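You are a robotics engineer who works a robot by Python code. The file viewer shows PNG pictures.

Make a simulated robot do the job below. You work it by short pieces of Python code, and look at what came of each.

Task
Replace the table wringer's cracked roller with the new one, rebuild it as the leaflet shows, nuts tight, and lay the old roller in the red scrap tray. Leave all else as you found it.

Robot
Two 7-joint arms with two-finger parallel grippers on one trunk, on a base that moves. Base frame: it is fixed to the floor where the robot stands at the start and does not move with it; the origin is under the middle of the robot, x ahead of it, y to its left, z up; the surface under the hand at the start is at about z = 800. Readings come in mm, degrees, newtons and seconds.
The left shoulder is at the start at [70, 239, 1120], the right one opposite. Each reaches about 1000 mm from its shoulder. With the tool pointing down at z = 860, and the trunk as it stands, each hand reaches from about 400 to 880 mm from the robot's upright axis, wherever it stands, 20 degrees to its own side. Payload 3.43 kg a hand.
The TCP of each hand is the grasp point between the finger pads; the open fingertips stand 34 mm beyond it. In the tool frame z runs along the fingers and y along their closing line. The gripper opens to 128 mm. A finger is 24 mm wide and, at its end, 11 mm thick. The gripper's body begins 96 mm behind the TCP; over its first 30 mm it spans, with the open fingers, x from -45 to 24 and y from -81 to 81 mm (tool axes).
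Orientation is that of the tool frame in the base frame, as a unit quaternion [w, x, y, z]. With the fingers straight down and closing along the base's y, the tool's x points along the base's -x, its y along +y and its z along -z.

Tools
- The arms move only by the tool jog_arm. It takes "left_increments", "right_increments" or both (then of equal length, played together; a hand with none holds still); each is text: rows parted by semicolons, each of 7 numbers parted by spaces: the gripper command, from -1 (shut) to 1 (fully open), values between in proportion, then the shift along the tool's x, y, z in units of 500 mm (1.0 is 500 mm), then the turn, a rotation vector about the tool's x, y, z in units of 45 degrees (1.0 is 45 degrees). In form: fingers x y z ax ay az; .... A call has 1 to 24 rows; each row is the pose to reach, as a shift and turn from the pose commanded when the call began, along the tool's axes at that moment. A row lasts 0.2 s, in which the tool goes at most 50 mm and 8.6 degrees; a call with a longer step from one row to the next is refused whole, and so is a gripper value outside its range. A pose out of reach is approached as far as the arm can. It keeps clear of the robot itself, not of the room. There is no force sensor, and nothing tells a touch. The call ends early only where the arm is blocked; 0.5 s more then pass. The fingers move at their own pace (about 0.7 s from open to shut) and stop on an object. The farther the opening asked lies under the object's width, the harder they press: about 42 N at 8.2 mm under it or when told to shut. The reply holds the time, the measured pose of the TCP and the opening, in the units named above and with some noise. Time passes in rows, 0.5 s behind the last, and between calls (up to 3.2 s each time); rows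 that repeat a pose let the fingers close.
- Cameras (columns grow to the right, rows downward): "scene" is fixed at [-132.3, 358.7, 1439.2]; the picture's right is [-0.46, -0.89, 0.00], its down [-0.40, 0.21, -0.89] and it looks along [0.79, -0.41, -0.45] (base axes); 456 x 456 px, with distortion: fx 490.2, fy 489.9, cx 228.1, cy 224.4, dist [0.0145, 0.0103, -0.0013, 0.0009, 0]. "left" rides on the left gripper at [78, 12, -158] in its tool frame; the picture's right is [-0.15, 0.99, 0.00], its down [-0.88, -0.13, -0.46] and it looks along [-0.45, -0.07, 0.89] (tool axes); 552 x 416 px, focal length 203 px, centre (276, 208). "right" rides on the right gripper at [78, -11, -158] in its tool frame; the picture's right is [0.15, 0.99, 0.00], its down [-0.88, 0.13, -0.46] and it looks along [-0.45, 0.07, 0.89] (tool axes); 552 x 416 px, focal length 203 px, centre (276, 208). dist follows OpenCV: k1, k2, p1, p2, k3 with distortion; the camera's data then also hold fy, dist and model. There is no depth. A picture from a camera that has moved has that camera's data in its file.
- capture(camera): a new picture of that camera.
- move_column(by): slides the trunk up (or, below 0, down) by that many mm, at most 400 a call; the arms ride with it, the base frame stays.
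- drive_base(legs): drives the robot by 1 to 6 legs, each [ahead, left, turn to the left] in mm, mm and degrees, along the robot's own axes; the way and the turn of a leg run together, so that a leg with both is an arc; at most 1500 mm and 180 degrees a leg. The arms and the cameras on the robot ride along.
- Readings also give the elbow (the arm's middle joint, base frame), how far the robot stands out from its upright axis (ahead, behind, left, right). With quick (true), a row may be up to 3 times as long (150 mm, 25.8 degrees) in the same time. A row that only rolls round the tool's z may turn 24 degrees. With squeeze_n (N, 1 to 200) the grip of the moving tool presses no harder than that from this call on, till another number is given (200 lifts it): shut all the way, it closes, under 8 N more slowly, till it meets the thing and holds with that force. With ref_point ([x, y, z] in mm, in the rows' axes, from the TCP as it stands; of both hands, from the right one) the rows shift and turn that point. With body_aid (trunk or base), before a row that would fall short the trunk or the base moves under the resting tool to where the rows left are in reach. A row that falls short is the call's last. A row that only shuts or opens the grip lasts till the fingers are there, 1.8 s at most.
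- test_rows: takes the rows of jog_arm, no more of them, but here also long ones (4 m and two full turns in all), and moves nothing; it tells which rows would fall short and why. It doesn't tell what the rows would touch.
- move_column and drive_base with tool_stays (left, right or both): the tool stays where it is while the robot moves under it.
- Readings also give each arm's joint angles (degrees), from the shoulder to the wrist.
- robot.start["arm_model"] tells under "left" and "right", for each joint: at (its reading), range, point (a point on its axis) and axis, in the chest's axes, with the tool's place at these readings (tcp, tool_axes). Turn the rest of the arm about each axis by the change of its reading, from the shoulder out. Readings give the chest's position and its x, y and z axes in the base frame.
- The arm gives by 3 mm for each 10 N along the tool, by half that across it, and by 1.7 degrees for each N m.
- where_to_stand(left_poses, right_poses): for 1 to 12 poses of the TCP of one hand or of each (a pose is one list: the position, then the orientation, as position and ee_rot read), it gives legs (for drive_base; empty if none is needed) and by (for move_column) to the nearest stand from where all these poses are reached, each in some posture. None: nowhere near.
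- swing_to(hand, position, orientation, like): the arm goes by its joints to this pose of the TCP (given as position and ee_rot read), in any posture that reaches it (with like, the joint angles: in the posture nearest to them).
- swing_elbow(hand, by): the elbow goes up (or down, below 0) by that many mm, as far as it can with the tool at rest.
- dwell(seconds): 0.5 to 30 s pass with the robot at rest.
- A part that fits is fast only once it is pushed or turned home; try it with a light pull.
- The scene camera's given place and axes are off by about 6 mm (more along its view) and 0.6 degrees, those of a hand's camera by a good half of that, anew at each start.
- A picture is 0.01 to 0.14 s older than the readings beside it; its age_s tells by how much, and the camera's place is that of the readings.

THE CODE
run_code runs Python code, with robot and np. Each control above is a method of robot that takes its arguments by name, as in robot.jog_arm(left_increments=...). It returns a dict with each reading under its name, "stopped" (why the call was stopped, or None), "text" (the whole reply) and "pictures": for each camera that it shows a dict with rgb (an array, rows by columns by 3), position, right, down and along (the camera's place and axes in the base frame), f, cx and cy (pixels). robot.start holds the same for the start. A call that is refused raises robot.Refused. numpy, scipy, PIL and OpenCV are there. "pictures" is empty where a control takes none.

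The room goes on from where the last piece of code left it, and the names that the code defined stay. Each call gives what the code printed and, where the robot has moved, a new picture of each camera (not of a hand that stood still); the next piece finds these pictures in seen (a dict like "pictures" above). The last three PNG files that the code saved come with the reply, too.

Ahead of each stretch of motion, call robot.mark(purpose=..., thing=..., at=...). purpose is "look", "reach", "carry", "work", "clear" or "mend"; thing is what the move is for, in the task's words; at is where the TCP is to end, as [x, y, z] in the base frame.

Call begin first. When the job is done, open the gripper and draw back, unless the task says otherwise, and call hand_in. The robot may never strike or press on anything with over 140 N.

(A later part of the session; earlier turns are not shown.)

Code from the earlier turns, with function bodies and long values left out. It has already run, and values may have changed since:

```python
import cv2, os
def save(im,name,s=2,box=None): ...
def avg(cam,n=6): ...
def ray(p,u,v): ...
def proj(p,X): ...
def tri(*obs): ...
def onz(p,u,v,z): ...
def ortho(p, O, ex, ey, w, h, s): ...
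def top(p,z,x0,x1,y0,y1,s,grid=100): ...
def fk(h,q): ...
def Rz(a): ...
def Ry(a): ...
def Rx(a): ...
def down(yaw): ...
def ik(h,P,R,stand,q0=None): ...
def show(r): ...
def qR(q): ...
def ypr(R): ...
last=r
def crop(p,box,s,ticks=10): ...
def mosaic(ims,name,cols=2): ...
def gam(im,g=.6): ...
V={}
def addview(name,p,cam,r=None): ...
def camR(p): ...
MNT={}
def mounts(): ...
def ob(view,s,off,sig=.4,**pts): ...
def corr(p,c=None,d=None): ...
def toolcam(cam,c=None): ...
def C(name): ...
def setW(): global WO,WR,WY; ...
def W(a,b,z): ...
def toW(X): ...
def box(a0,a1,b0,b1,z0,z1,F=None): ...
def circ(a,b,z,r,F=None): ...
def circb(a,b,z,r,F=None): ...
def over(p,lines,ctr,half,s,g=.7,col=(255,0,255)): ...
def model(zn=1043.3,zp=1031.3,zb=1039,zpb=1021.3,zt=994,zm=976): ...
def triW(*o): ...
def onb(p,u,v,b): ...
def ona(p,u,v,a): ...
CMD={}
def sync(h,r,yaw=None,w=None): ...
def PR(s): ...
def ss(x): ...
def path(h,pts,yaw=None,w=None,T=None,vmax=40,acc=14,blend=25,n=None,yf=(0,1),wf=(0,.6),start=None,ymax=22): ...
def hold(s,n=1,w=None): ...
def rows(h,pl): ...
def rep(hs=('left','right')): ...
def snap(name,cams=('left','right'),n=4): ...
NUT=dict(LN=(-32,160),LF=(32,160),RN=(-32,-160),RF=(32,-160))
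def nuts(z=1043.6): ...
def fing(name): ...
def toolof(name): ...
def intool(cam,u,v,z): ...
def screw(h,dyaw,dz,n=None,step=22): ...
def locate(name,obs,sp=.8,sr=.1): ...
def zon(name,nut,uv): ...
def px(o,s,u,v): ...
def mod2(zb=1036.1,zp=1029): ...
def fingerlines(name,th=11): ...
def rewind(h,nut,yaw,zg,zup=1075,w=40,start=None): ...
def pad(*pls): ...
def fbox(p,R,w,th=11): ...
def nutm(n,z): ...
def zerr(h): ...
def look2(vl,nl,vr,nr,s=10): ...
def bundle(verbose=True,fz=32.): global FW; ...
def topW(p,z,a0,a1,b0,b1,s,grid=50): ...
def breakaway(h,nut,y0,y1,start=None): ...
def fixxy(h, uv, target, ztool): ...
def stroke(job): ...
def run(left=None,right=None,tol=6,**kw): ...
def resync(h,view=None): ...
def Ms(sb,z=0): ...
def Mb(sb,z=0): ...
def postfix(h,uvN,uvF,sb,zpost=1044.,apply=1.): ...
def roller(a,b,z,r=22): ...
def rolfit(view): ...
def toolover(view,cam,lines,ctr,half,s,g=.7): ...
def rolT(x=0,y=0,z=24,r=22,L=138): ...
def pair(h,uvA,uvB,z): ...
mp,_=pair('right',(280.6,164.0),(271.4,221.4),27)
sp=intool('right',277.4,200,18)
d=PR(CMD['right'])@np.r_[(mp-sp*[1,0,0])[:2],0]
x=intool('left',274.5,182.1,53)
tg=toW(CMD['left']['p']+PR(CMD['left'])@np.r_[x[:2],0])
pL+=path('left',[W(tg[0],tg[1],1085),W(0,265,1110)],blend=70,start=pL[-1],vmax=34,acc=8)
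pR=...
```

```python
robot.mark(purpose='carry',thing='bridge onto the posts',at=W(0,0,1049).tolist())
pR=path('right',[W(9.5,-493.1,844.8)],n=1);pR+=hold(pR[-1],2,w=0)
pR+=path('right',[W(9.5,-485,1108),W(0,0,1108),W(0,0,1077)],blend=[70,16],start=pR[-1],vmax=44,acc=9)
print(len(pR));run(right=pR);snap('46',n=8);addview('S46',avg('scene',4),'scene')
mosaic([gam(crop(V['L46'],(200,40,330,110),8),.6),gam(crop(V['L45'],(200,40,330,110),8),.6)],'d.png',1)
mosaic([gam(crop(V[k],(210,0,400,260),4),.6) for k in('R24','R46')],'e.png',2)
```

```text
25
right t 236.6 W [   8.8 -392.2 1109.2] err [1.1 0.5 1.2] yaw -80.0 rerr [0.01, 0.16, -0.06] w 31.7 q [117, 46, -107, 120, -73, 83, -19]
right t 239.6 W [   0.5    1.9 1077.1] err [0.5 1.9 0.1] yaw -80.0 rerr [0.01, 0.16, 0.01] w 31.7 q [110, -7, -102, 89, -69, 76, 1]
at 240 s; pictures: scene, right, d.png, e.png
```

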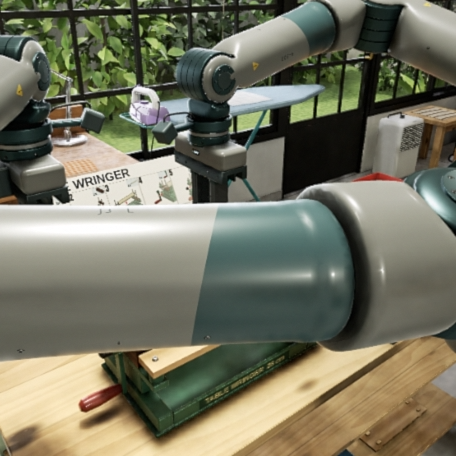

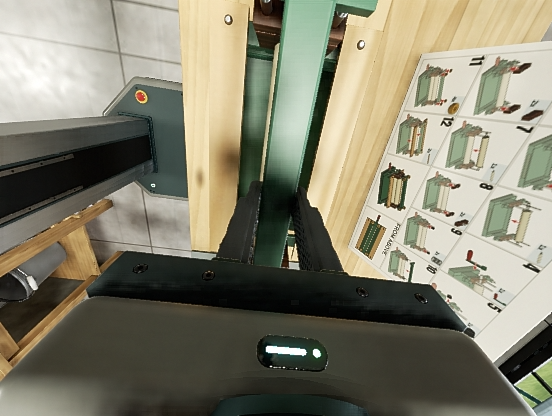

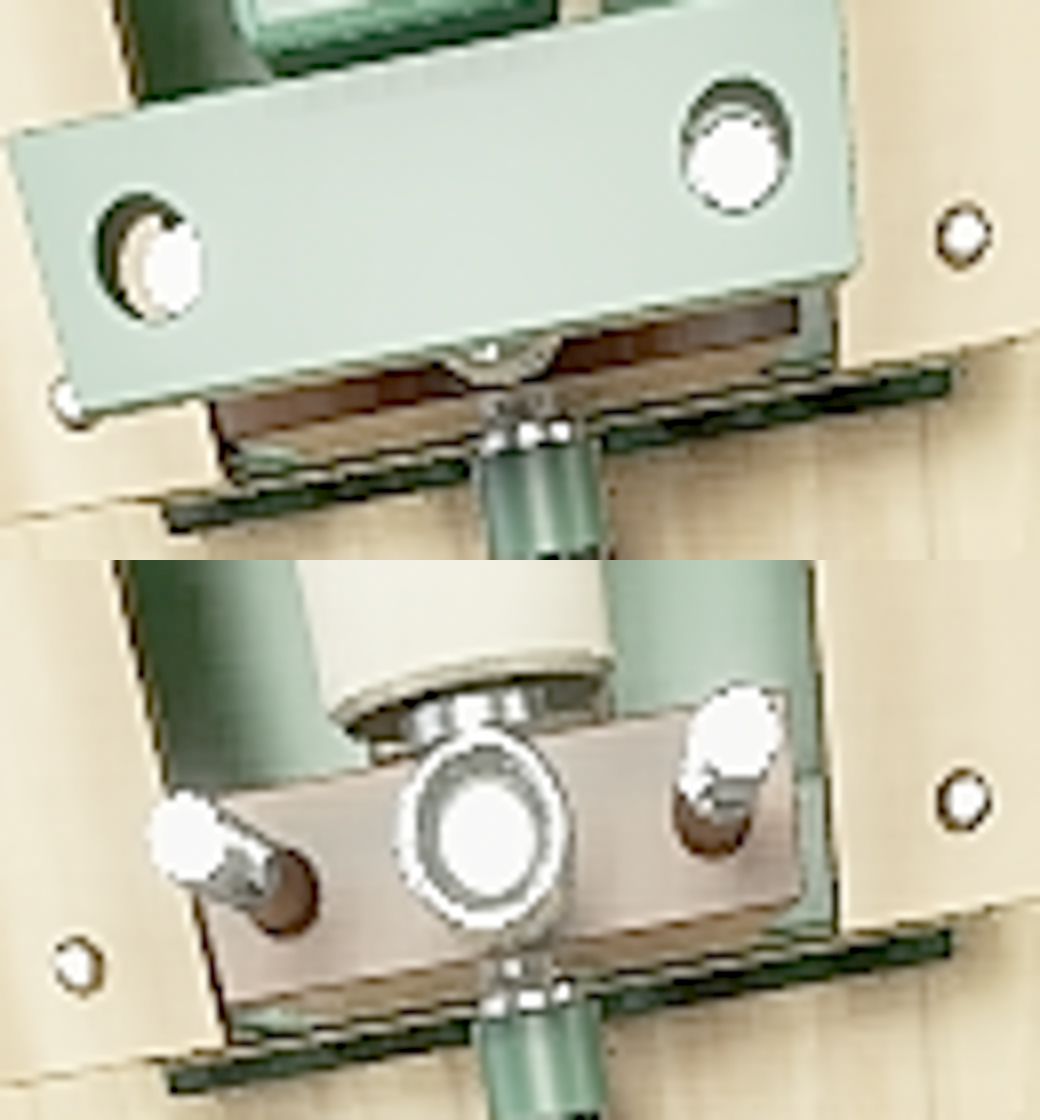

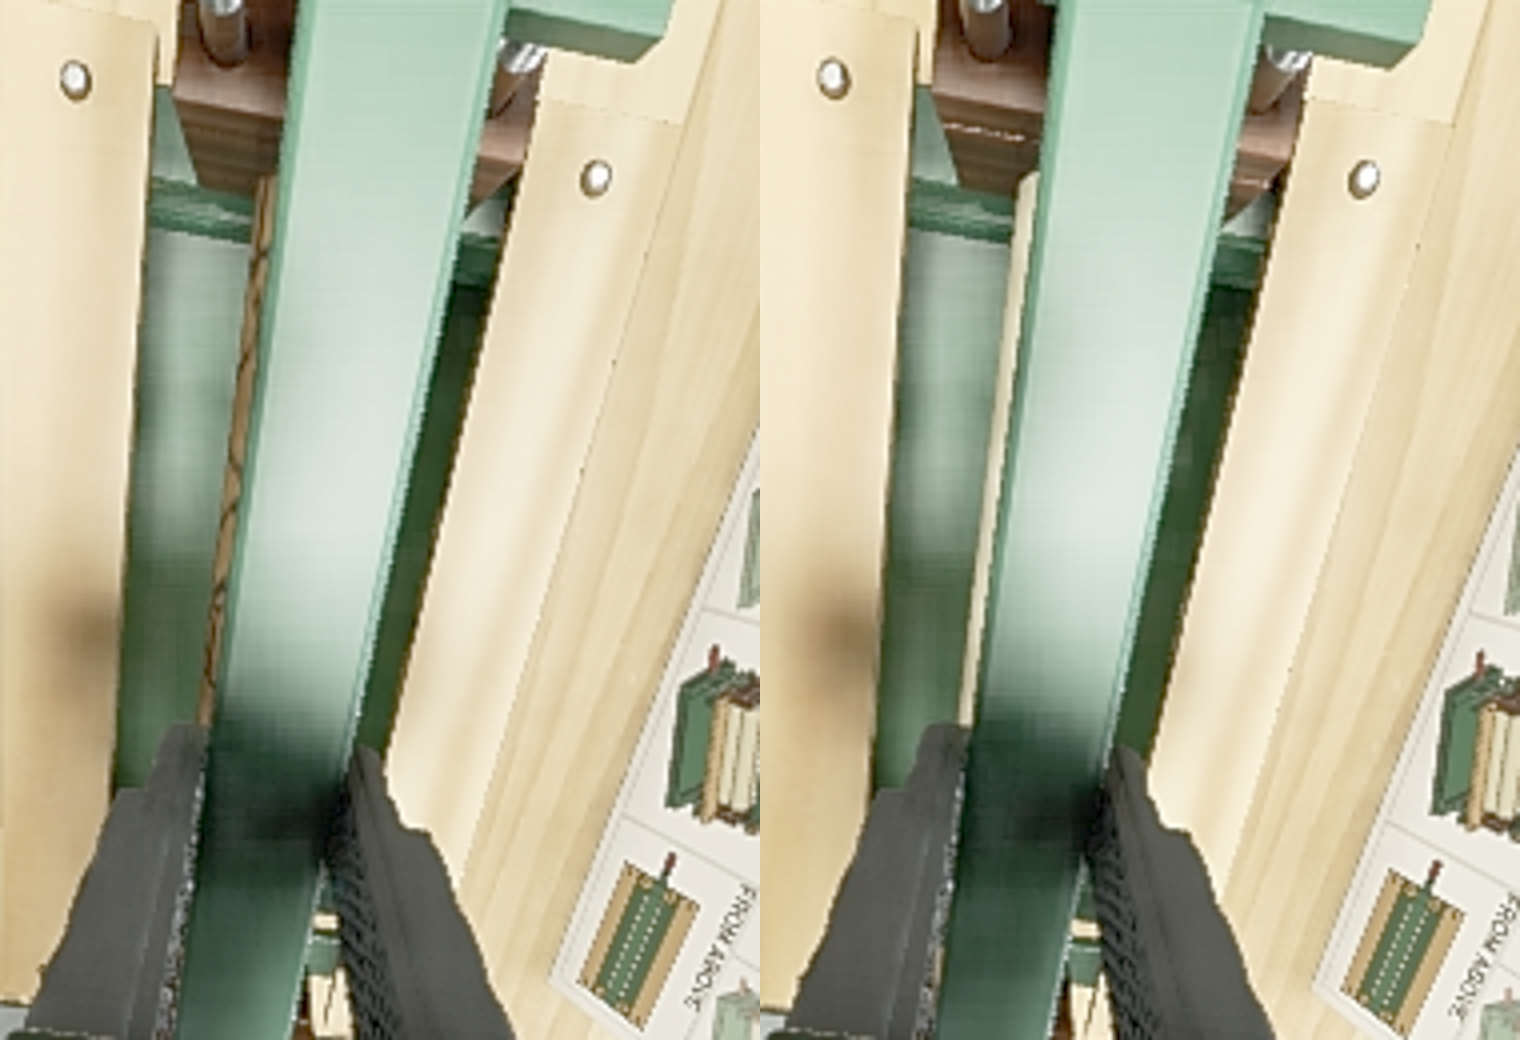

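```python
o=(200,40)
mp,ap=pair('left',px(o,8,183,272),px(o,8,738,166),66);mh,ah=pair('left',px(o,8,148,257),px(o,8,735,144),53.3)
print('post-hole in W',(PR(CMD['left'])@np.r_[(mp-mh)[:2],0])@WR,'ang',ap-ah)
# right camera: pins give the hand's true pose
locate('R46',[('pinLN',px((210,0),4,73,79)),('pinLF',px((210,0),4,604,179))]);print(ypr(toolof('R46')[1])[0]-WY+90)
locate('R24',[('pinLN',px((210,0),4,76,80)),('pinLF',px((210,0),4,596,178))]);print(ypr(toolof('R24')[1])[0]-WY+90)
def edges(view,rows_,x0,x1):
    im=cv2.GaussianBlur(V[view]['rgb'].astype(np.float32),(0,0),.7);out=[]
    g=im[...,1]-im[...,0]
    for r_ in rows_:
        a=g[r_-1:r_+2,x0:x1].mean(0);d=np.diff(a);i=np.argmax(d);out.append(x0+i+1+.5*(d[i-1]-d[i+1])/(d[i-1]-2*d[i]+d[i+1]))
    return np.array(out)
rr=[60,80,100,120,140,160]
for v in('R23','R24','R46'):
    e=[edges(v,[r_],int(283-r_*.118-5),int(283-r_*.118+6))[0] for r_ in rr];print(v,np.round(e,2).tolist())
mosaic([gam(crop(V[k],(225,190,315,200+75),10),.5) for k in('R24','R46')],'e.png',2)
```

```text
mid [105.4, -0.67, 66.0] len 64.48 ang 0.32 z from len 64.3
 mid [105.49, -1.63, 53.3] len 64.11 ang 0.34 z from len 52.9
post-hole in W [-1.   0.1  0. ] ang -0.021032408927749713
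R46 d [-0.91, 1.2, 0.87, 0.12, 0.08, 0.01] res [-0.2 -0.1  0.1 -0. ] tool [   1.     1.8 1076.9]
-0.018889549259966998
R24 d [-0.37, 0.84, 0.66, 0.08, 0.04, -0.02] res [-0.1 -0.1  0.1  0.1] tool [   1.5    0.6 1083.7]
0.018117067818423038
R23 [277.1, 274.32, 272.05, 269.25, 267.1, 264.44]
R24 [277.96, 274.92, 272.84, 270.21, 267.81, 265.42]
R46 [278.11, 275.59, 273.12, 270.64, 268.01, 265.61]
at 240 s; pictures: e.png
```

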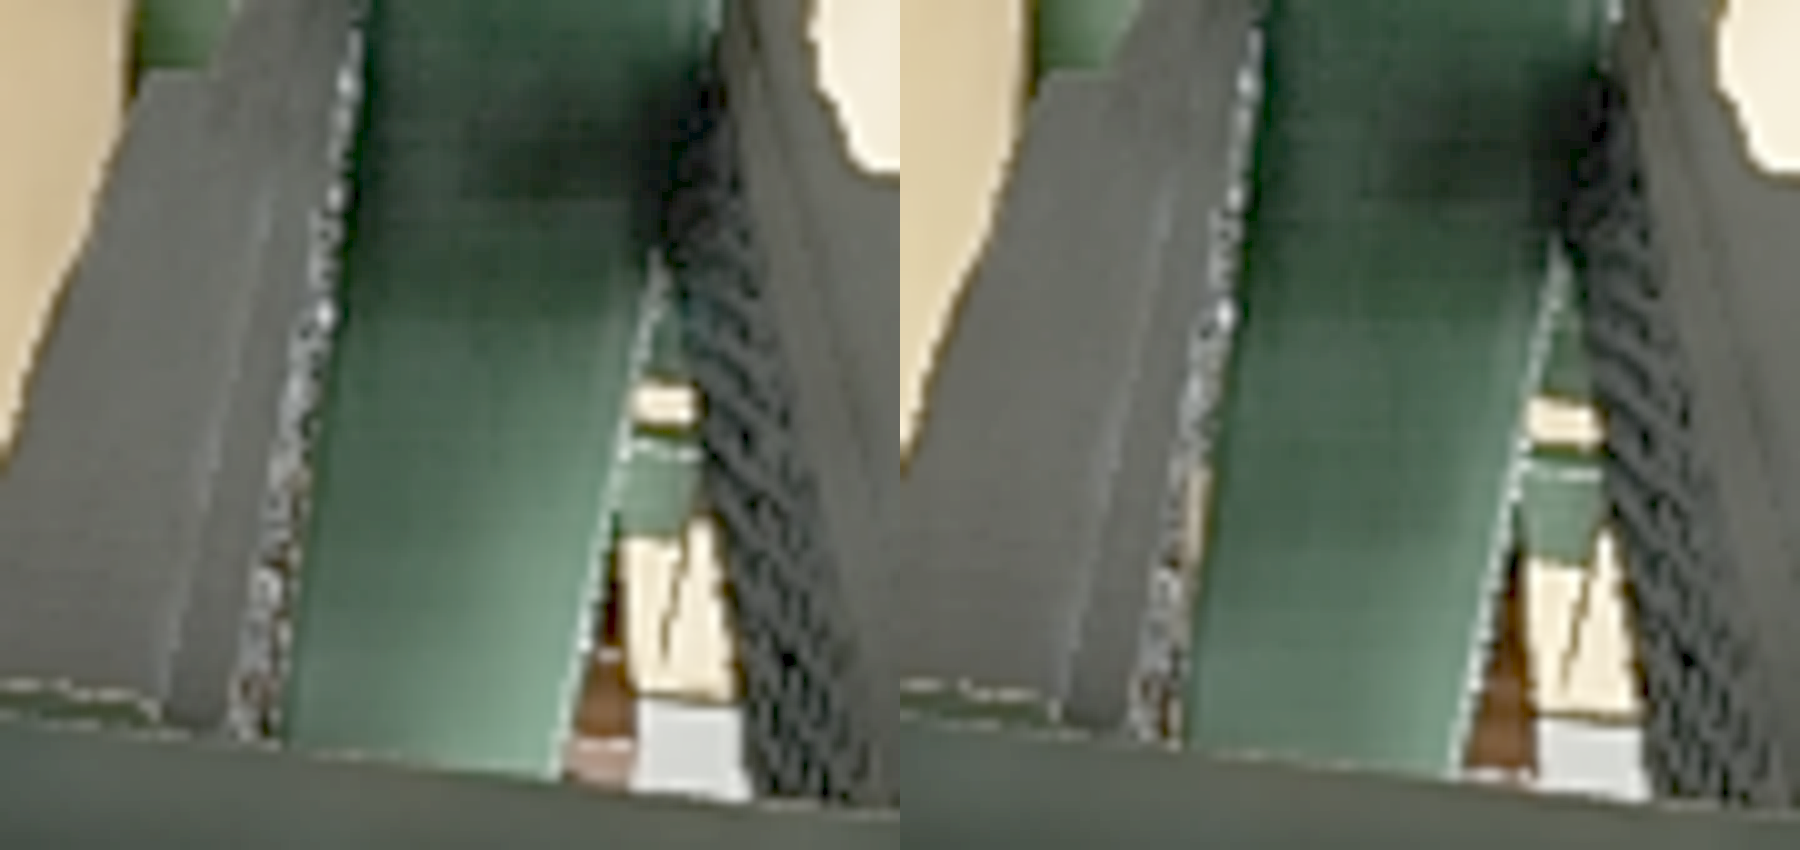

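```python
pR=path('right',[W(-1,.1,1076),W(-1,.1,1061)],blend=1,acc=2,vmax=4)
run(right=pR,tol=20);ze=zerr('right');print(ze);snap('47',n=6)
mosaic([gam(crop(V['L47'],(200,40,330,110),6),.6),gam(crop(V['R47'],(270,0,400,70),6),.6)],'d.png',2)
```

```text
right t 241.8 W [  -0.5    2.5 1061.1] err [0.5 2.4 0.1] yaw -80.0 rerr [0.01, 0.16, -0.06] w 31.7 q [109, -7, -103, 90, -70, 75, 2]
-0.031302709546707774
at 242 s; pictures: scene, right, d.png
```

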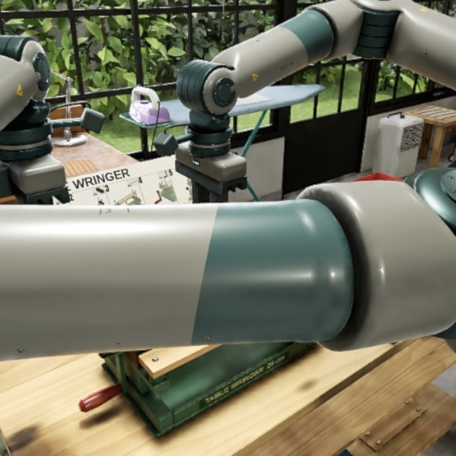

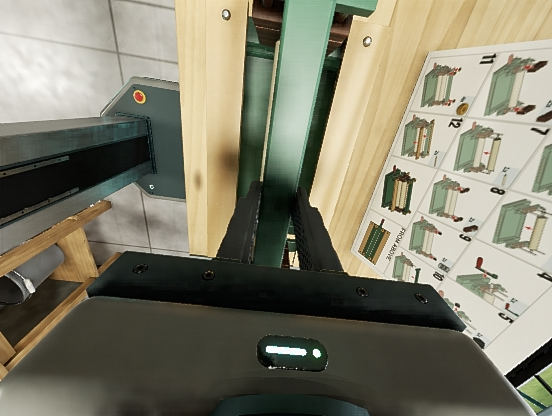

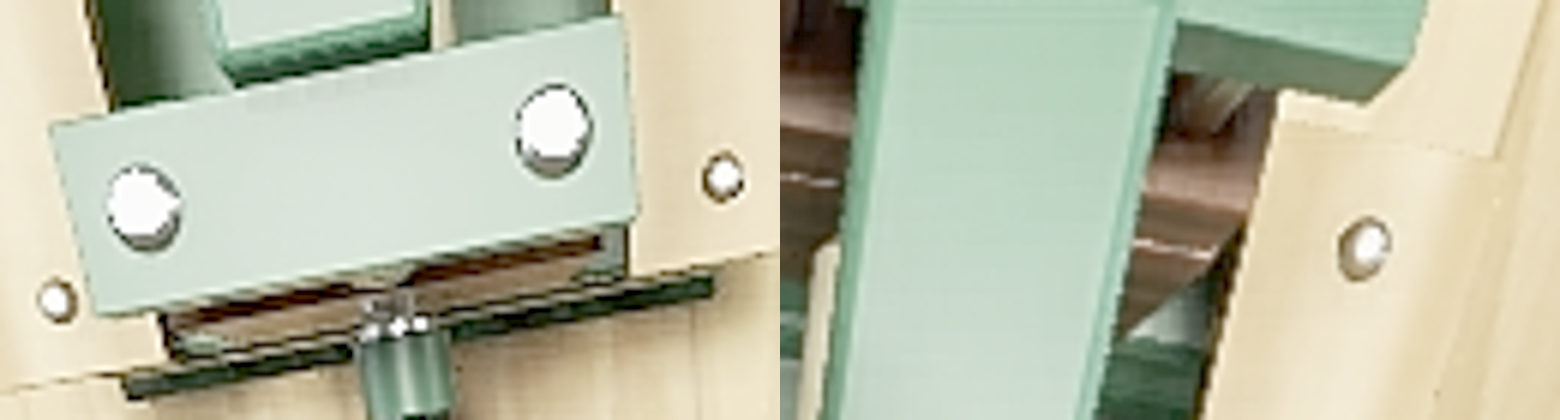

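```python
run(right=path('right',[W(-1,.1,1045)],acc=2,vmax=5),tol=10);print(zerr('right'));snap('48',n=6)
mosaic([gam(crop(V[k],(210,0,420,80),4),.6) for k in('R23','R48')],'d.png',1)
```

```text
right t 243.3 W [   0.1   -0.1 1051.7] err [ 1.1 -0.2  6.7] yaw -80.0 rerr [-0.0, 0.0, -0.06] w 31.7 q [109, -7, -105, 90, -71, 74, 2]
5.38900470313115
at 243 s; pictures: scene, right, d.png
```

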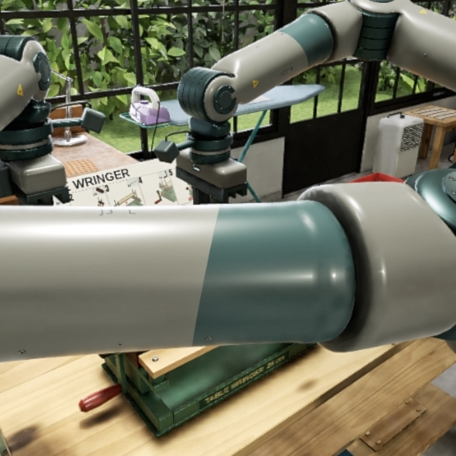

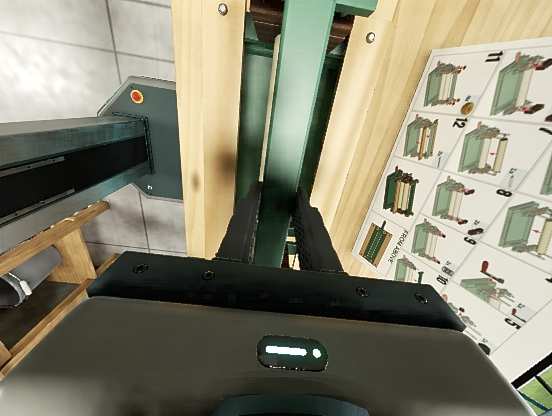

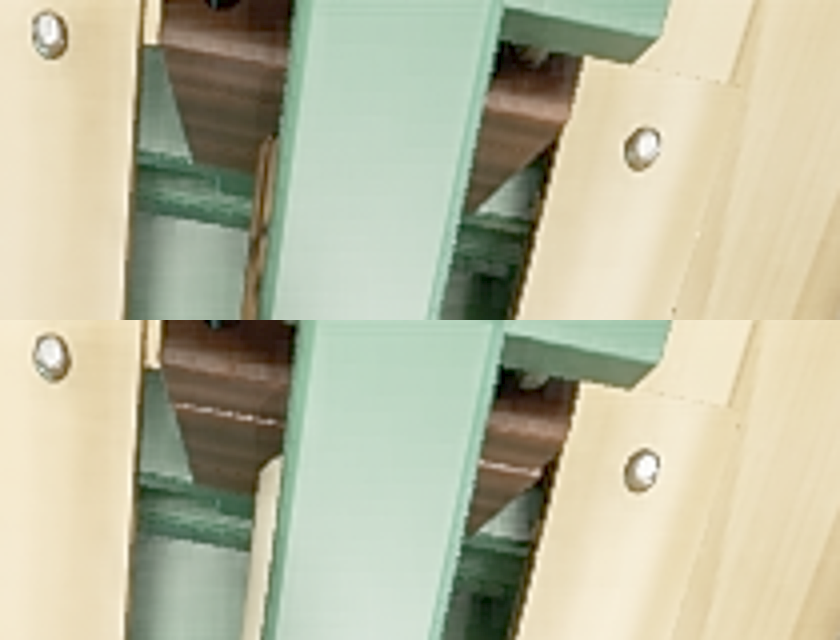

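```python
robot.mark(purpose='carry',thing='nuts onto the posts (left near, right far)',at=W(-32,160,1079).tolist())
pR=path('right',[W(-1,.1,1049)],n=1);pR+=hold(pR[-1],2,w=50)
pR+=path('right',[W(-1,0,1112),W(-60,-335,1100),W(-76,-340,874)],yaw=60,w=44,blend=[25,90],start=pR[-1],vmax=42,acc=9,yf=(.25,.9))
pL=hold(CMD['left'],6)+path('left',[W(-32,160,1108),W(-32,160,1092)],yaw=288,blend=8,n=16,yf=(0,.9))
print(len(pL),len(pR));run(pL,pR);snap('49',n=6)
mosaic([gam(crop(V['L49'],(235,145,365,215),9),.6),gam(crop(V['R49'],(245,160,310,215),9),.7)],'d.png',1)
```

```text
22 23
left t 249.0 W [ -32.4  161.4 1091. ] err [-0.4  1.4 -1. ] yaw 288.0 rerr [-0.16, 0.16, -0.27] w 28.7 q [110, 65, -100, 126, -78, 92, 159]
right t 249.0 W [ -75.  -340.9  875.5] err [ 1.  -0.9  1.5] yaw 60.0 rerr [0.18, 0.19, -0.25] w 43.8 q [88, 40, -112, 132, -108, 74, -134]
at 249 s; pictures: scene, right, left, d.png
```

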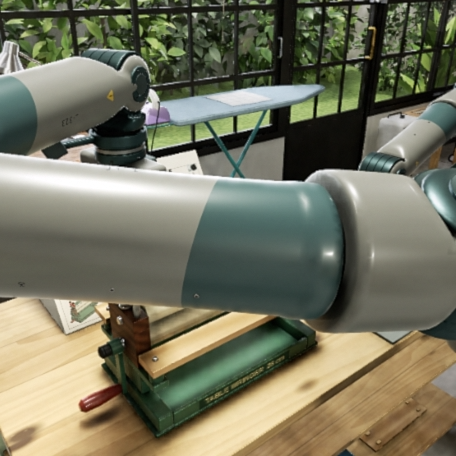

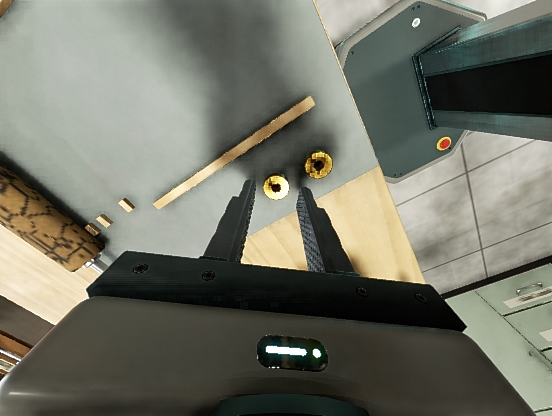

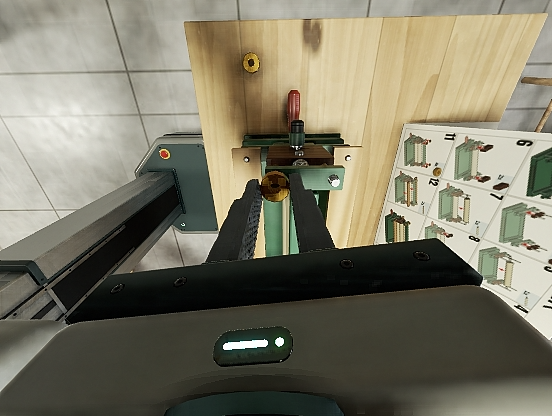

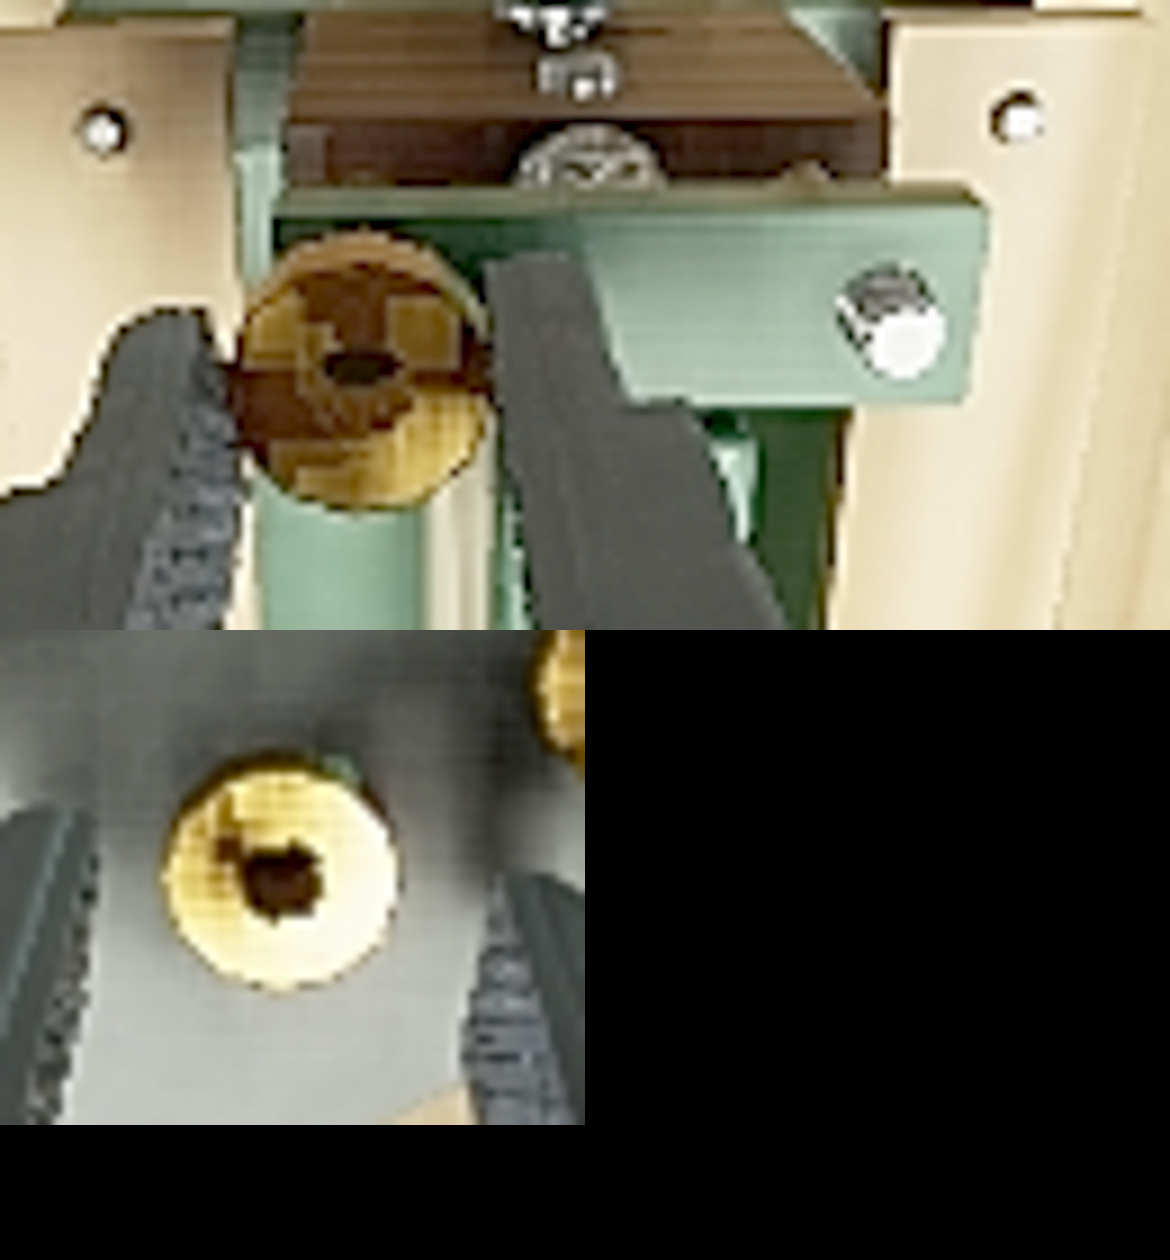

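```python
def nuttarget(h,view,obs,nutuv,nut,zin=27.5):
    locate(view,obs);p,R=toolof(view);x=intool(h,*nutuv,zin);print('nut in tool',x)
    nb=p+R@[x[0],0,zin+12];d=W(*NUT[nut],0)-nb;d[2]=0;tg=toW(CMD[h]['p']+d);print('target',tg,'true-cmd',(p-CMD[h]['p'])@WR);return tg
POST={n:W(*NUT[n],1044) for n in NUT}
o=(235,145)
tgL=nuttarget('left','L49',[(POST['LF'],px(o,9,903,342)),('pinLN',px(o,9,103,131)),('pinLF',px(o,9,1018,118))],(275.0,188.1),'LN')
assert np.hypot(tgL[0]+32,tgL[1]-160)<2.5
x=intool('right',276.2,187.8,53.5);tg=toW(CMD['right']['p']+PR(CMD['right'])@np.r_[x[:2],0]);print(x,tg)
pR=path('right',[W(tg[0],tg[1],848)],acc=7);pR+=hold(pR[-1],2,w=20)
pR+=path('right',[W(-60,-335,1100),W(31,-160.5,1108),W(31,-160.5,1091)],yaw=78,blend=[90,10],start=pR[-1],vmax=42,acc=9)
pL=hold(CMD['left'],8)+path('left',[W(tgL[0],tgL[1],1090),W(tgL[0],tgL[1],1077)],blend=1,acc=1.5,vmax=3)
print(len(pL),len(pR));run(pL,pR,tol=12);print(zerr('left'));snap('50',n=6)
mosaic([gam(crop(V['L50'],(235,145,365,215),7),.6),gam(crop(V['R50'],(235,135,365,215),9),.6)],'d.png',1)
```

```text
L49 d [0.97, 0.16, 0.28, -0.01, -0.05, -0.01] res [ 0.2 -0.  -0.  -0.1 -0.1  0.2] tool [ -32.   161.1 1091.8]
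nut in tool [ 1.6  0.3 27.5]
target [ -31.6  157.3 1092. ] true-cmd [-0.   1.1 -0.2]
Traceback (most recent call last):
  File "code81", line 8, in <module>
    assert np.hypot(tgL[0]+32,tgL[1]-160)<2.5
           ^^^^^^^^^^^^^^^^^^^^^^^^^^^^^^^^^^
AssertionError
at 249 s; pictures: none, as the robot has not moved
```

```python
tgL=np.array([-31.7,157.7,0])
x=intool('right',276.2,187.8,53.5);tg=toW(CMD['right']['p']+PR(CMD['right'])@np.r_[x[:2],0]);print(x,tg)
pR=path('right',[W(tg[0],tg[1],848)],acc=7);pR+=hold(pR[-1],2,w=20)
pR+=path('right',[W(-60,-335,1100),W(31,-160.5,1108),W(31,-160.5,1091)],yaw=78,blend=[90,10],start=pR[-1],vmax=42,acc=9)
pL=hold(CMD['left'],8)+path('left',[W(tgL[0],tgL[1],1090),W(tgL[0],tgL[1],1077)],blend=1,acc=1.5,vmax=3)
print(len(pL),len(pR));run(pL,pR,tol=12);print(zerr('left'));snap('50',n=6)
mosaic([gam(crop(V['L50'],(235,145,365,215),7),.6),gam(crop(V['R50'],(235,135,365,215),9),.6)],'d.png',1)
```

```text
[-0.9 -0.5 53.5] [ -75.  -339.6  874. ]
16 21
left t 254.2 W [ -33.1  158.2 1079.9] err [-1.4  0.5  2.9] yaw 288.0 rerr [0.0, 0.0, -0.27] w 28.7 q [109, 65, -100, 127, -80, 91, 159]
right t 254.2 W [  31.4 -160.  1092.9] err [0.4 0.5 1.9] yaw 78.0 rerr [-0.2, -0.11, 0.07] w 26.7 q [106, 15, -96, 104, -76, 85, -161]
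3.151803698728145
at 254 s; pictures: scene, right, left, d.png
```

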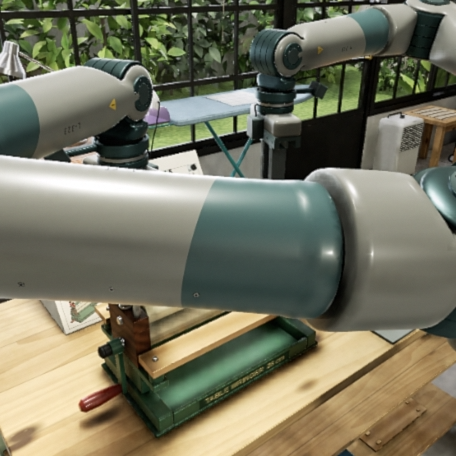

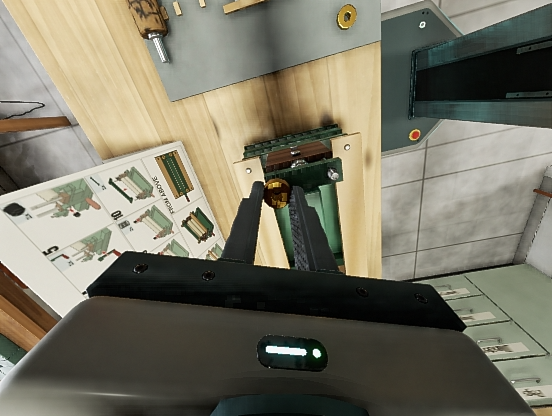

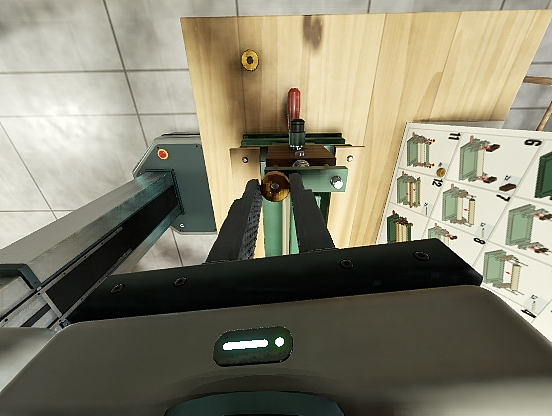

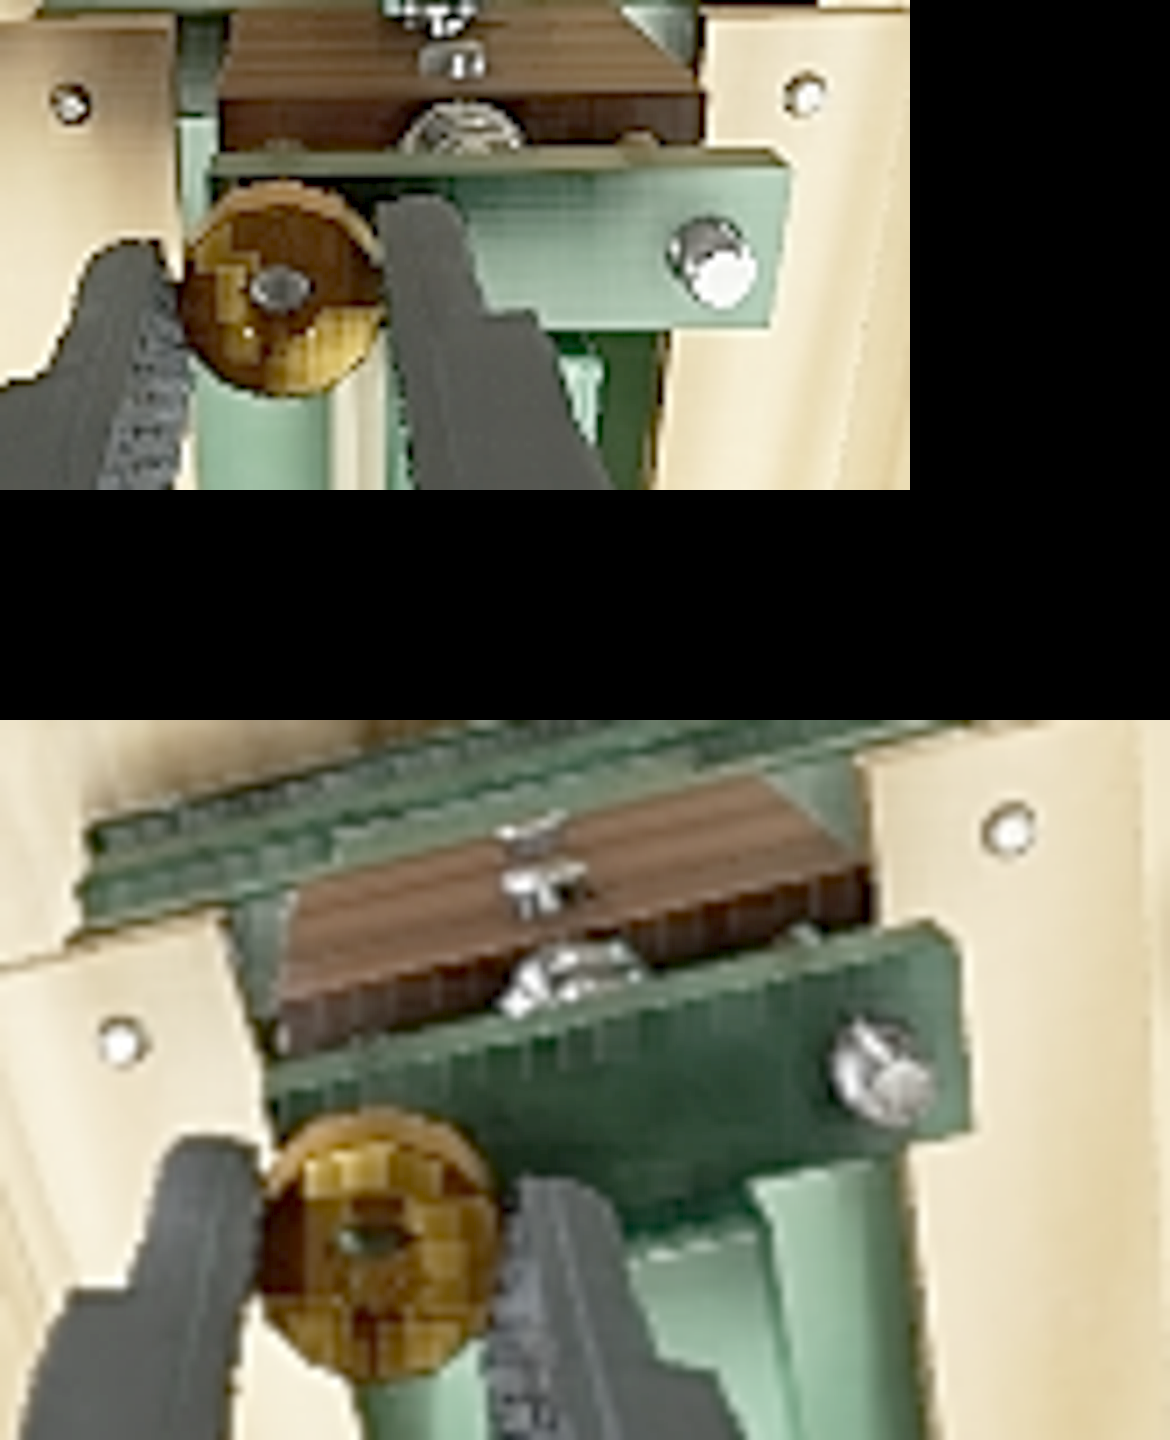

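```python
CMD['right']['p']=CMD['right']['p']+[0,0,.7]
o=(235,135)
tgR=nuttarget('right','R50',[(POST['RN'],px(o,9,902,368)),('pinRN',px(o,9,1008,110)),('pinRF',px(o,9,122,322))],(277.1,195.7),'RF')
assert np.hypot(tgR[0]-32,tgR[1]+160)<3.5
pR=path('right',[W(tgR[0],tgR[1],1090),W(tgR[0],tgR[1],1077)],blend=1,acc=1.5,vmax=3)
run(right=pR,tol=12);ze=zerr('right');print(ze);assert ze<5
def screwx(h,dyaw,dz,x,**k):
    s=CMD[h];ax=s['p']+PR(s)@[x,0,0];pl=screw(h,dyaw,dz,**k)
    for q in pl: z=q['p'][2];q['p']=ax-PR(q)@[x,0,0];q['p'][2]=z
    return pl,ax
robot.mark(purpose='work',thing='nuts (screw on left near, right far)',at=W(32,-160,1077).tolist())
xR=intool('right',277.1,195.7,27.5)[0]
pL,axL=screwx('left',-318,-.6,1.3,step=21);pR,axR=screwx('right',-318,-.6,xR,step=21)
run(pL,pR);print(zerr('left'),zerr('right'));ON=dict(LN=318,RF=318,LF=0,RN=0)
run(path('left',[CMD['left']['p']+[0,0,6.5]],n=2),path('right',[CMD['right']['p']+[0,0,6.5]],n=2));print(zerr('left'),zerr('right'))
```

```text
R50 d [-0.04, 1.01, 0.48, 0.01, 0.06, -0.05] res [-0.1  0.4  0.2 -0.1  0.  -0.3] tool [  31.4 -160.1 1091.5]
nut in tool [ 0.9  0.1 27.5]
target [  31.8 -159.5 1091.7] true-cmd [ 0.4  0.4 -0.2]
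right t 256.0 W [  32.4 -158.5 1080.6] err [0.6 1.1 3.6] yaw 78.0 rerr [-0.24, -0.27, 0.07] w 26.7 q [104, 15, -97, 104, -78, 84, -160]
2.8240948183151886
left t 260.2 W [ -31.2  159.4 1078.9] err [-0.4  1.2  2.5] yaw -30.0 rerr [-0.31, 0.15, 0.09] w 28.7 q [98, 65, -87, 127, -81, 96, -158]
right t 260.2 W [  31.4 -158.5 1078.6] err [0.2 1.  2.2] yaw -240.0 rerr [-0.01, 0.16, -0.0] w 26.7 q [132, 2, -134, 104, -46, 50, 138]
2.9743814375392503 1.6536155838530249
left t 260.9 W [ -31.1  159.3 1078.9] err [-0.3  1.2 -4. ] yaw -30.0 rerr [-0.11, 0.3, -0.13] w 28.7 q [98, 65, -87, 127, -81, 96, -158]
right t 260.9 W [  31.5 -158.5 1078.7] err [ 0.3  1.  -4.2] yaw -240.0 rerr [0.06, 0.25, -0.0] w 26.7 q [133, 2, -134, 104, -46, 50, 138]
-3.14194884939684 -4.673643758310618
at 261 s; pictures: scene, right, left
```

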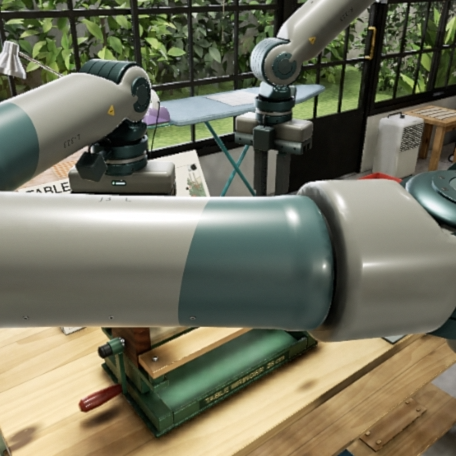

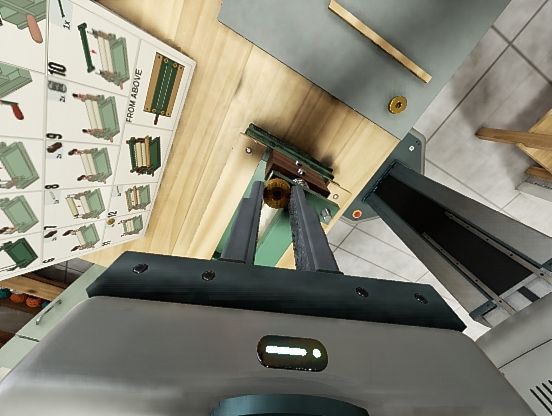

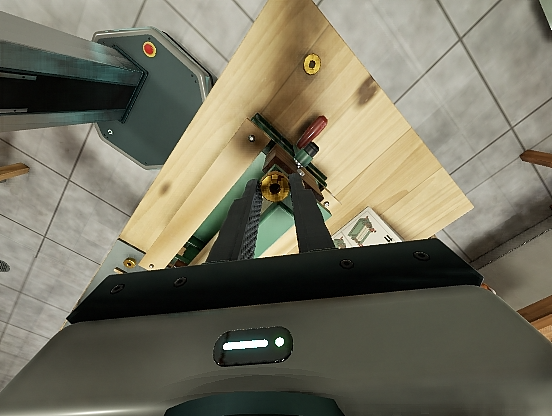

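```python
CMD['left']['p']=CMD['left']['p']+WR@[-.3,1.0,0];CMD['right']['p']=CMD['right']['p']+WR@[.3,.7,0]
def twist(h):
    p=robot.capture(camera=h)['pictures'][h];Rt=camR(p)@MNT[h][1].T;y=CMD[h]['yaw']
    e=[(ypr(R)[0]-y+180)%360-180 for R in(Rt,qR(last[h+'_ee_rot']))];return round(float(np.mean(e)),2)
def strokeon(job,w=22):
    pl={h:rewind(h,j[0],j[2],j[1],zup=j[1],w=38) for h,j in job.items()}
    pl=dict(zip(pl,pad(*pl.values())))
    run(**{h:p+hold(p[-1],1,w=w) for h,p in pl.items()},quiet=True)
    n=max(len(screw(h,j[3]-j[2],0,step=23.5)) for h,j in job.items())
    run(**{h:screw(h,j[3]-j[2],j[4],n=n) for h,j in job.items()},tol=4.5)
    for h,j in job.items(): ON[j[0]]+=j[2]-j[3]
    print(ON,{h:(round(zerr(h),1),twist(h)) for h in job})
for k in range(3):
    strokeon(dict(left=('LN',1078.5,288,-31,-1.2),right=('RF',1078.5,78,-241,-1.2)))
snap('51',n=6)
mosaic([over(C('L51'),nutm('LN',1045),W(-32,160,1042),(30,28),9,.5),over(C('R51'),nutm('RF',1045),W(32,-160,1042),(30,28),9,.5)],'d.png',2)
```

```text
left t 269.7 W [ -31.9  160.1 1076.5] err [ 0.1  0.1 -0.8] yaw -31.0 rerr [0.1, 0.21, -0.21] w 28.8 q [98, 65, -88, 127, -81, 96, -158]
right t 269.7 W [  31.2 -160.1 1077.5] err [-0.8 -0.1  0.2] yaw -241.0 rerr [0.09, -0.07, -0.34] w 27.2 q [132, 2, -133, 105, -47, 50, 140]
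{'LN': 637, 'RF': 637, 'LF': 0, 'RN': 0} {'left': (np.float64(-1.1), -0.2), 'right': (np.float64(-0.6), -0.23)}
left t 278.1 W [ -31.9  158.4 1076.8] err [ 0.1 -1.6 -0.5] yaw -31.0 rerr [-0.05, -0.1, -0.43] w 28.7 q [98, 65, -86, 127, -81, 96, -159]
right t 278.1 W [  32.3 -161.1 1077.3] err [ 0.3 -1.1  0. ] yaw -241.0 rerr [0.16, 0.01, -0.34] w 27.2 q [131, 4, -132, 105, -49, 51, 142]
{'LN': 956, 'RF': 956, 'LF': 0, 'RN': 0} {'left': (np.float64(-0.5), -0.43), 'right': (np.float64(0.0), -0.29)}
left t 286.3 W [ -32.6  158.9 1076.6] err [-0.6 -1.1 -0.7] yaw -31.0 rerr [0.0, -0.26, -0.32] w 28.5 q [98, 65, -87, 127, -81, 96, -158]
right t 286.3 W [  31.5 -160.9 1077.9] err [-0.5 -0.9  0.6] yaw -241.0 rerr [-0.09, 0.07, -0.08] w 27.1 q [130, 4, -131, 105, -50, 52, 142]
{'LN': 1275, 'RF': 1275, 'LF': 0, 'RN': 0} {'left': (np.float64(-0.5), -0.31), 'right': (np.float64(0.4), -0.05)}
box (244, 159, 304, 215) s 9
box (245, 167, 305, 223) s 9
at 286 s; pictures: scene, left, d.png
```

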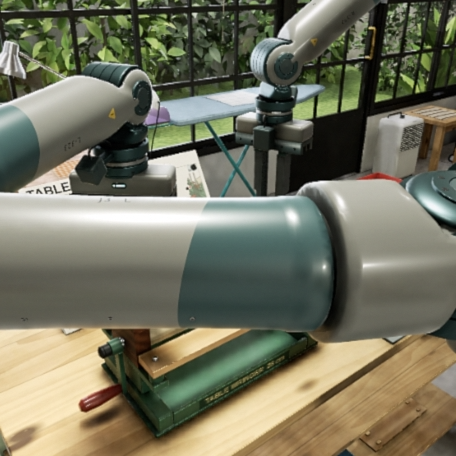

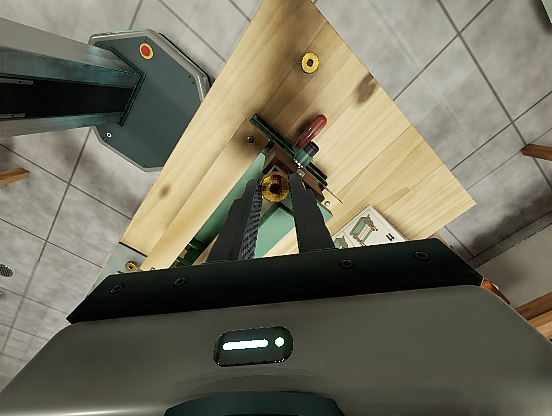

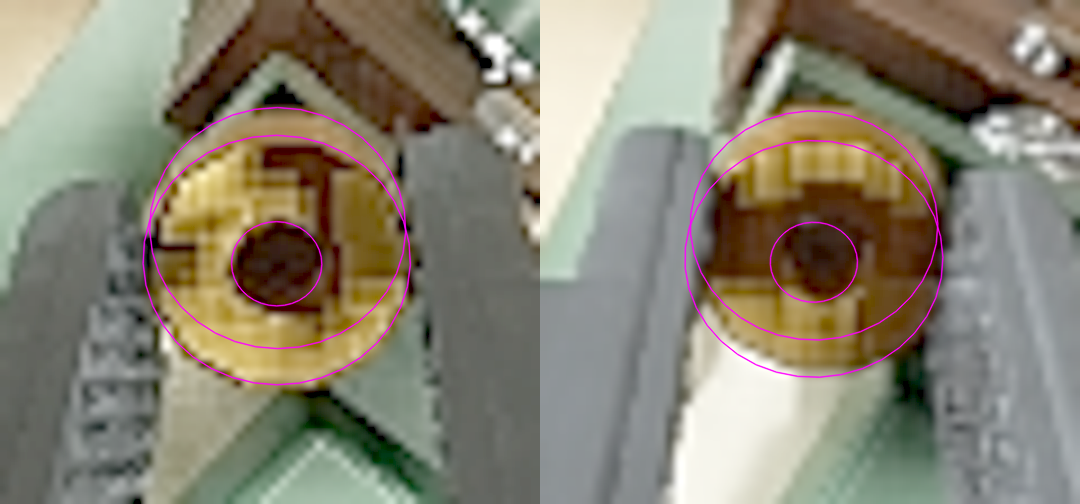

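```python
strokeon(dict(left=('LN',1077.7,288,189,-.4),right=('RF',1077.7,-72,-171,-.4)))
def tighten(job,first=True):
    pl={}
    for h,(nut,y0,y1) in job.items():
        a,b=NUT[nut];p=hold(CMD[h],1,w=37)
        p+=path(h,[W(a,b,1069.5)],yaw=y0,start=p[-1],n=2);p+=hold(p[-1],2,w=0);p+=screw(p[-1],y1-y0,0,n=8);pl[h]=p
    run(**pl,tol=6)
    for h,(nut,y0,y1) in job.items(): ON[nut]+=y0-y1
    print(ON,{h:(round(zerr(h),1),twist(h)) for h in job})
robot.mark(purpose='work',thing='nuts (tighten left near, right far)',at=W(32,-160,1069.5).tolist())
tighten(dict(left=('LN',189,112),right=('RF',-171,-248)))
```

```text
left t 292.7 W [ -33.6  159.5 1076.2] err [-1.6 -0.5 -1.1] yaw 189.0 rerr [-0.01, -0.11, 0.06] w 28.9 q [104, 65, -95, 128, -81, 92, 61]
right t 292.7 W [  31.5 -160.  1076.4] err [-0.5 -0.  -0.9] yaw -171.0 rerr [0.04, 0.46, -0.05] w 28.3 q [120, 10, -118, 105, -64, 64, 82]
{'LN': 1374, 'RF': 1374, 'LF': 0, 'RN': 0} {'left': (np.float64(-1.1), 0.04), 'right': (np.float64(-0.7), -0.03)}
left t 296.9 W [ -31.9  158.3 1069.1] err [ 0.1 -1.7 -0.4] yaw 112.0 rerr [0.08, -0.08, 0.17] w 26.7 q [100, 65, -92, 128, -82, 93, -15]
right t 296.9 W [  31.7 -161.4 1068.8] err [-0.3 -1.4 -0.7] yaw -248.0 rerr [0.08, 0.08, 0.33] w 28.2 q [129, 4, -131, 105, -52, 51, 150]
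{'LN': 1451, 'RF': 1451, 'LF': 0, 'RN': 0} {'left': (np.float64(-0.8), 0.17), 'right': (np.float64(-0.5), 0.36)}
at 297 s; pictures: scene, right, left
```

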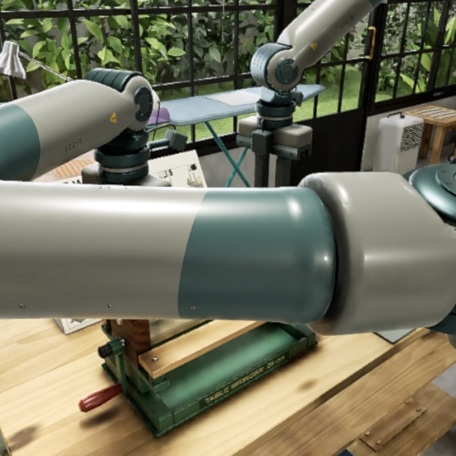

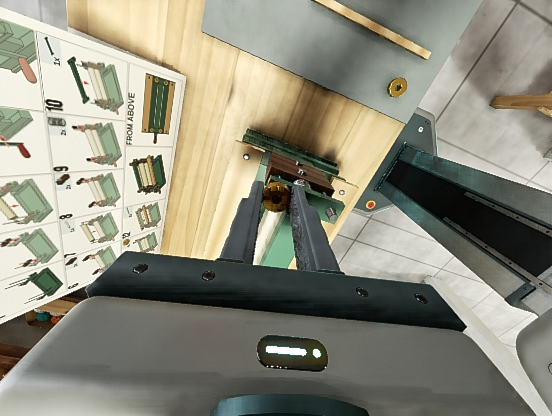

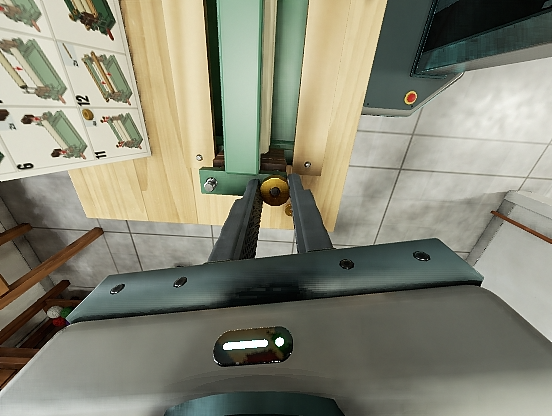

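```python
def regrip(job):
    pl={}
    for h,y0 in job.items():
        p=hold(CMD[h],1,w=37);p+=screw(p[-1],y0-CMD[h]['yaw'],0,n=4);p+=hold(p[-1],2,w=0);pl[h]=p
    return pl
pl=regrip(dict(left=189,right=-171))
run(**{h:p+screw(p[-1],-25,0,n=3) for h,p in pl.items()});print(twist('left'),twist('right'));snap('52',n=6)
run(screw('left',-20,0,n=3),screw('right',-20,0,n=3));print(twist('left'),twist('right'));snap('53',n=6)
ON['LN']+=45;ON['RF']+=45
mosaic([gam(crop(V[k],(253,168,299,218),10),.6) for k in('L52','L53','R52','R53')],'d.png',4)
```

```text
left t 300.2 W [ -32.1  159.1 1069.2] err [-0.1 -0.9 -0.3] yaw 164.0 rerr [-0.04, 0.25, 0.37] w 28.4 q [101, 65, -94, 128, -82, 92, 37]
right t 300.2 W [  32.7 -161.  1070.6] err [ 0.7 -1.   1.1] yaw -196.0 rerr [0.25, 0.04, 0.71] w 28.8 q [122, 9, -121, 105, -62, 60, 105]
0.43 0.69
left t 301.3 W [ -32.1  159.1 1069.1] err [-0.1 -0.9 -0.4] yaw 144.0 rerr [-0.05, 0.15, 0.25] w 28.4 q [102, 65, -94, 128, -82, 92, 17]
right t 301.3 W [  32.6 -161.3 1070.6] err [ 0.6 -1.3  1.1] yaw -216.0 rerr [0.31, 0.09, 0.62] w 28.8 q [125, 7, -125, 105, -58, 56, 122]
0.32 0.6
at 301 s; pictures: scene, right, left, d.png
```

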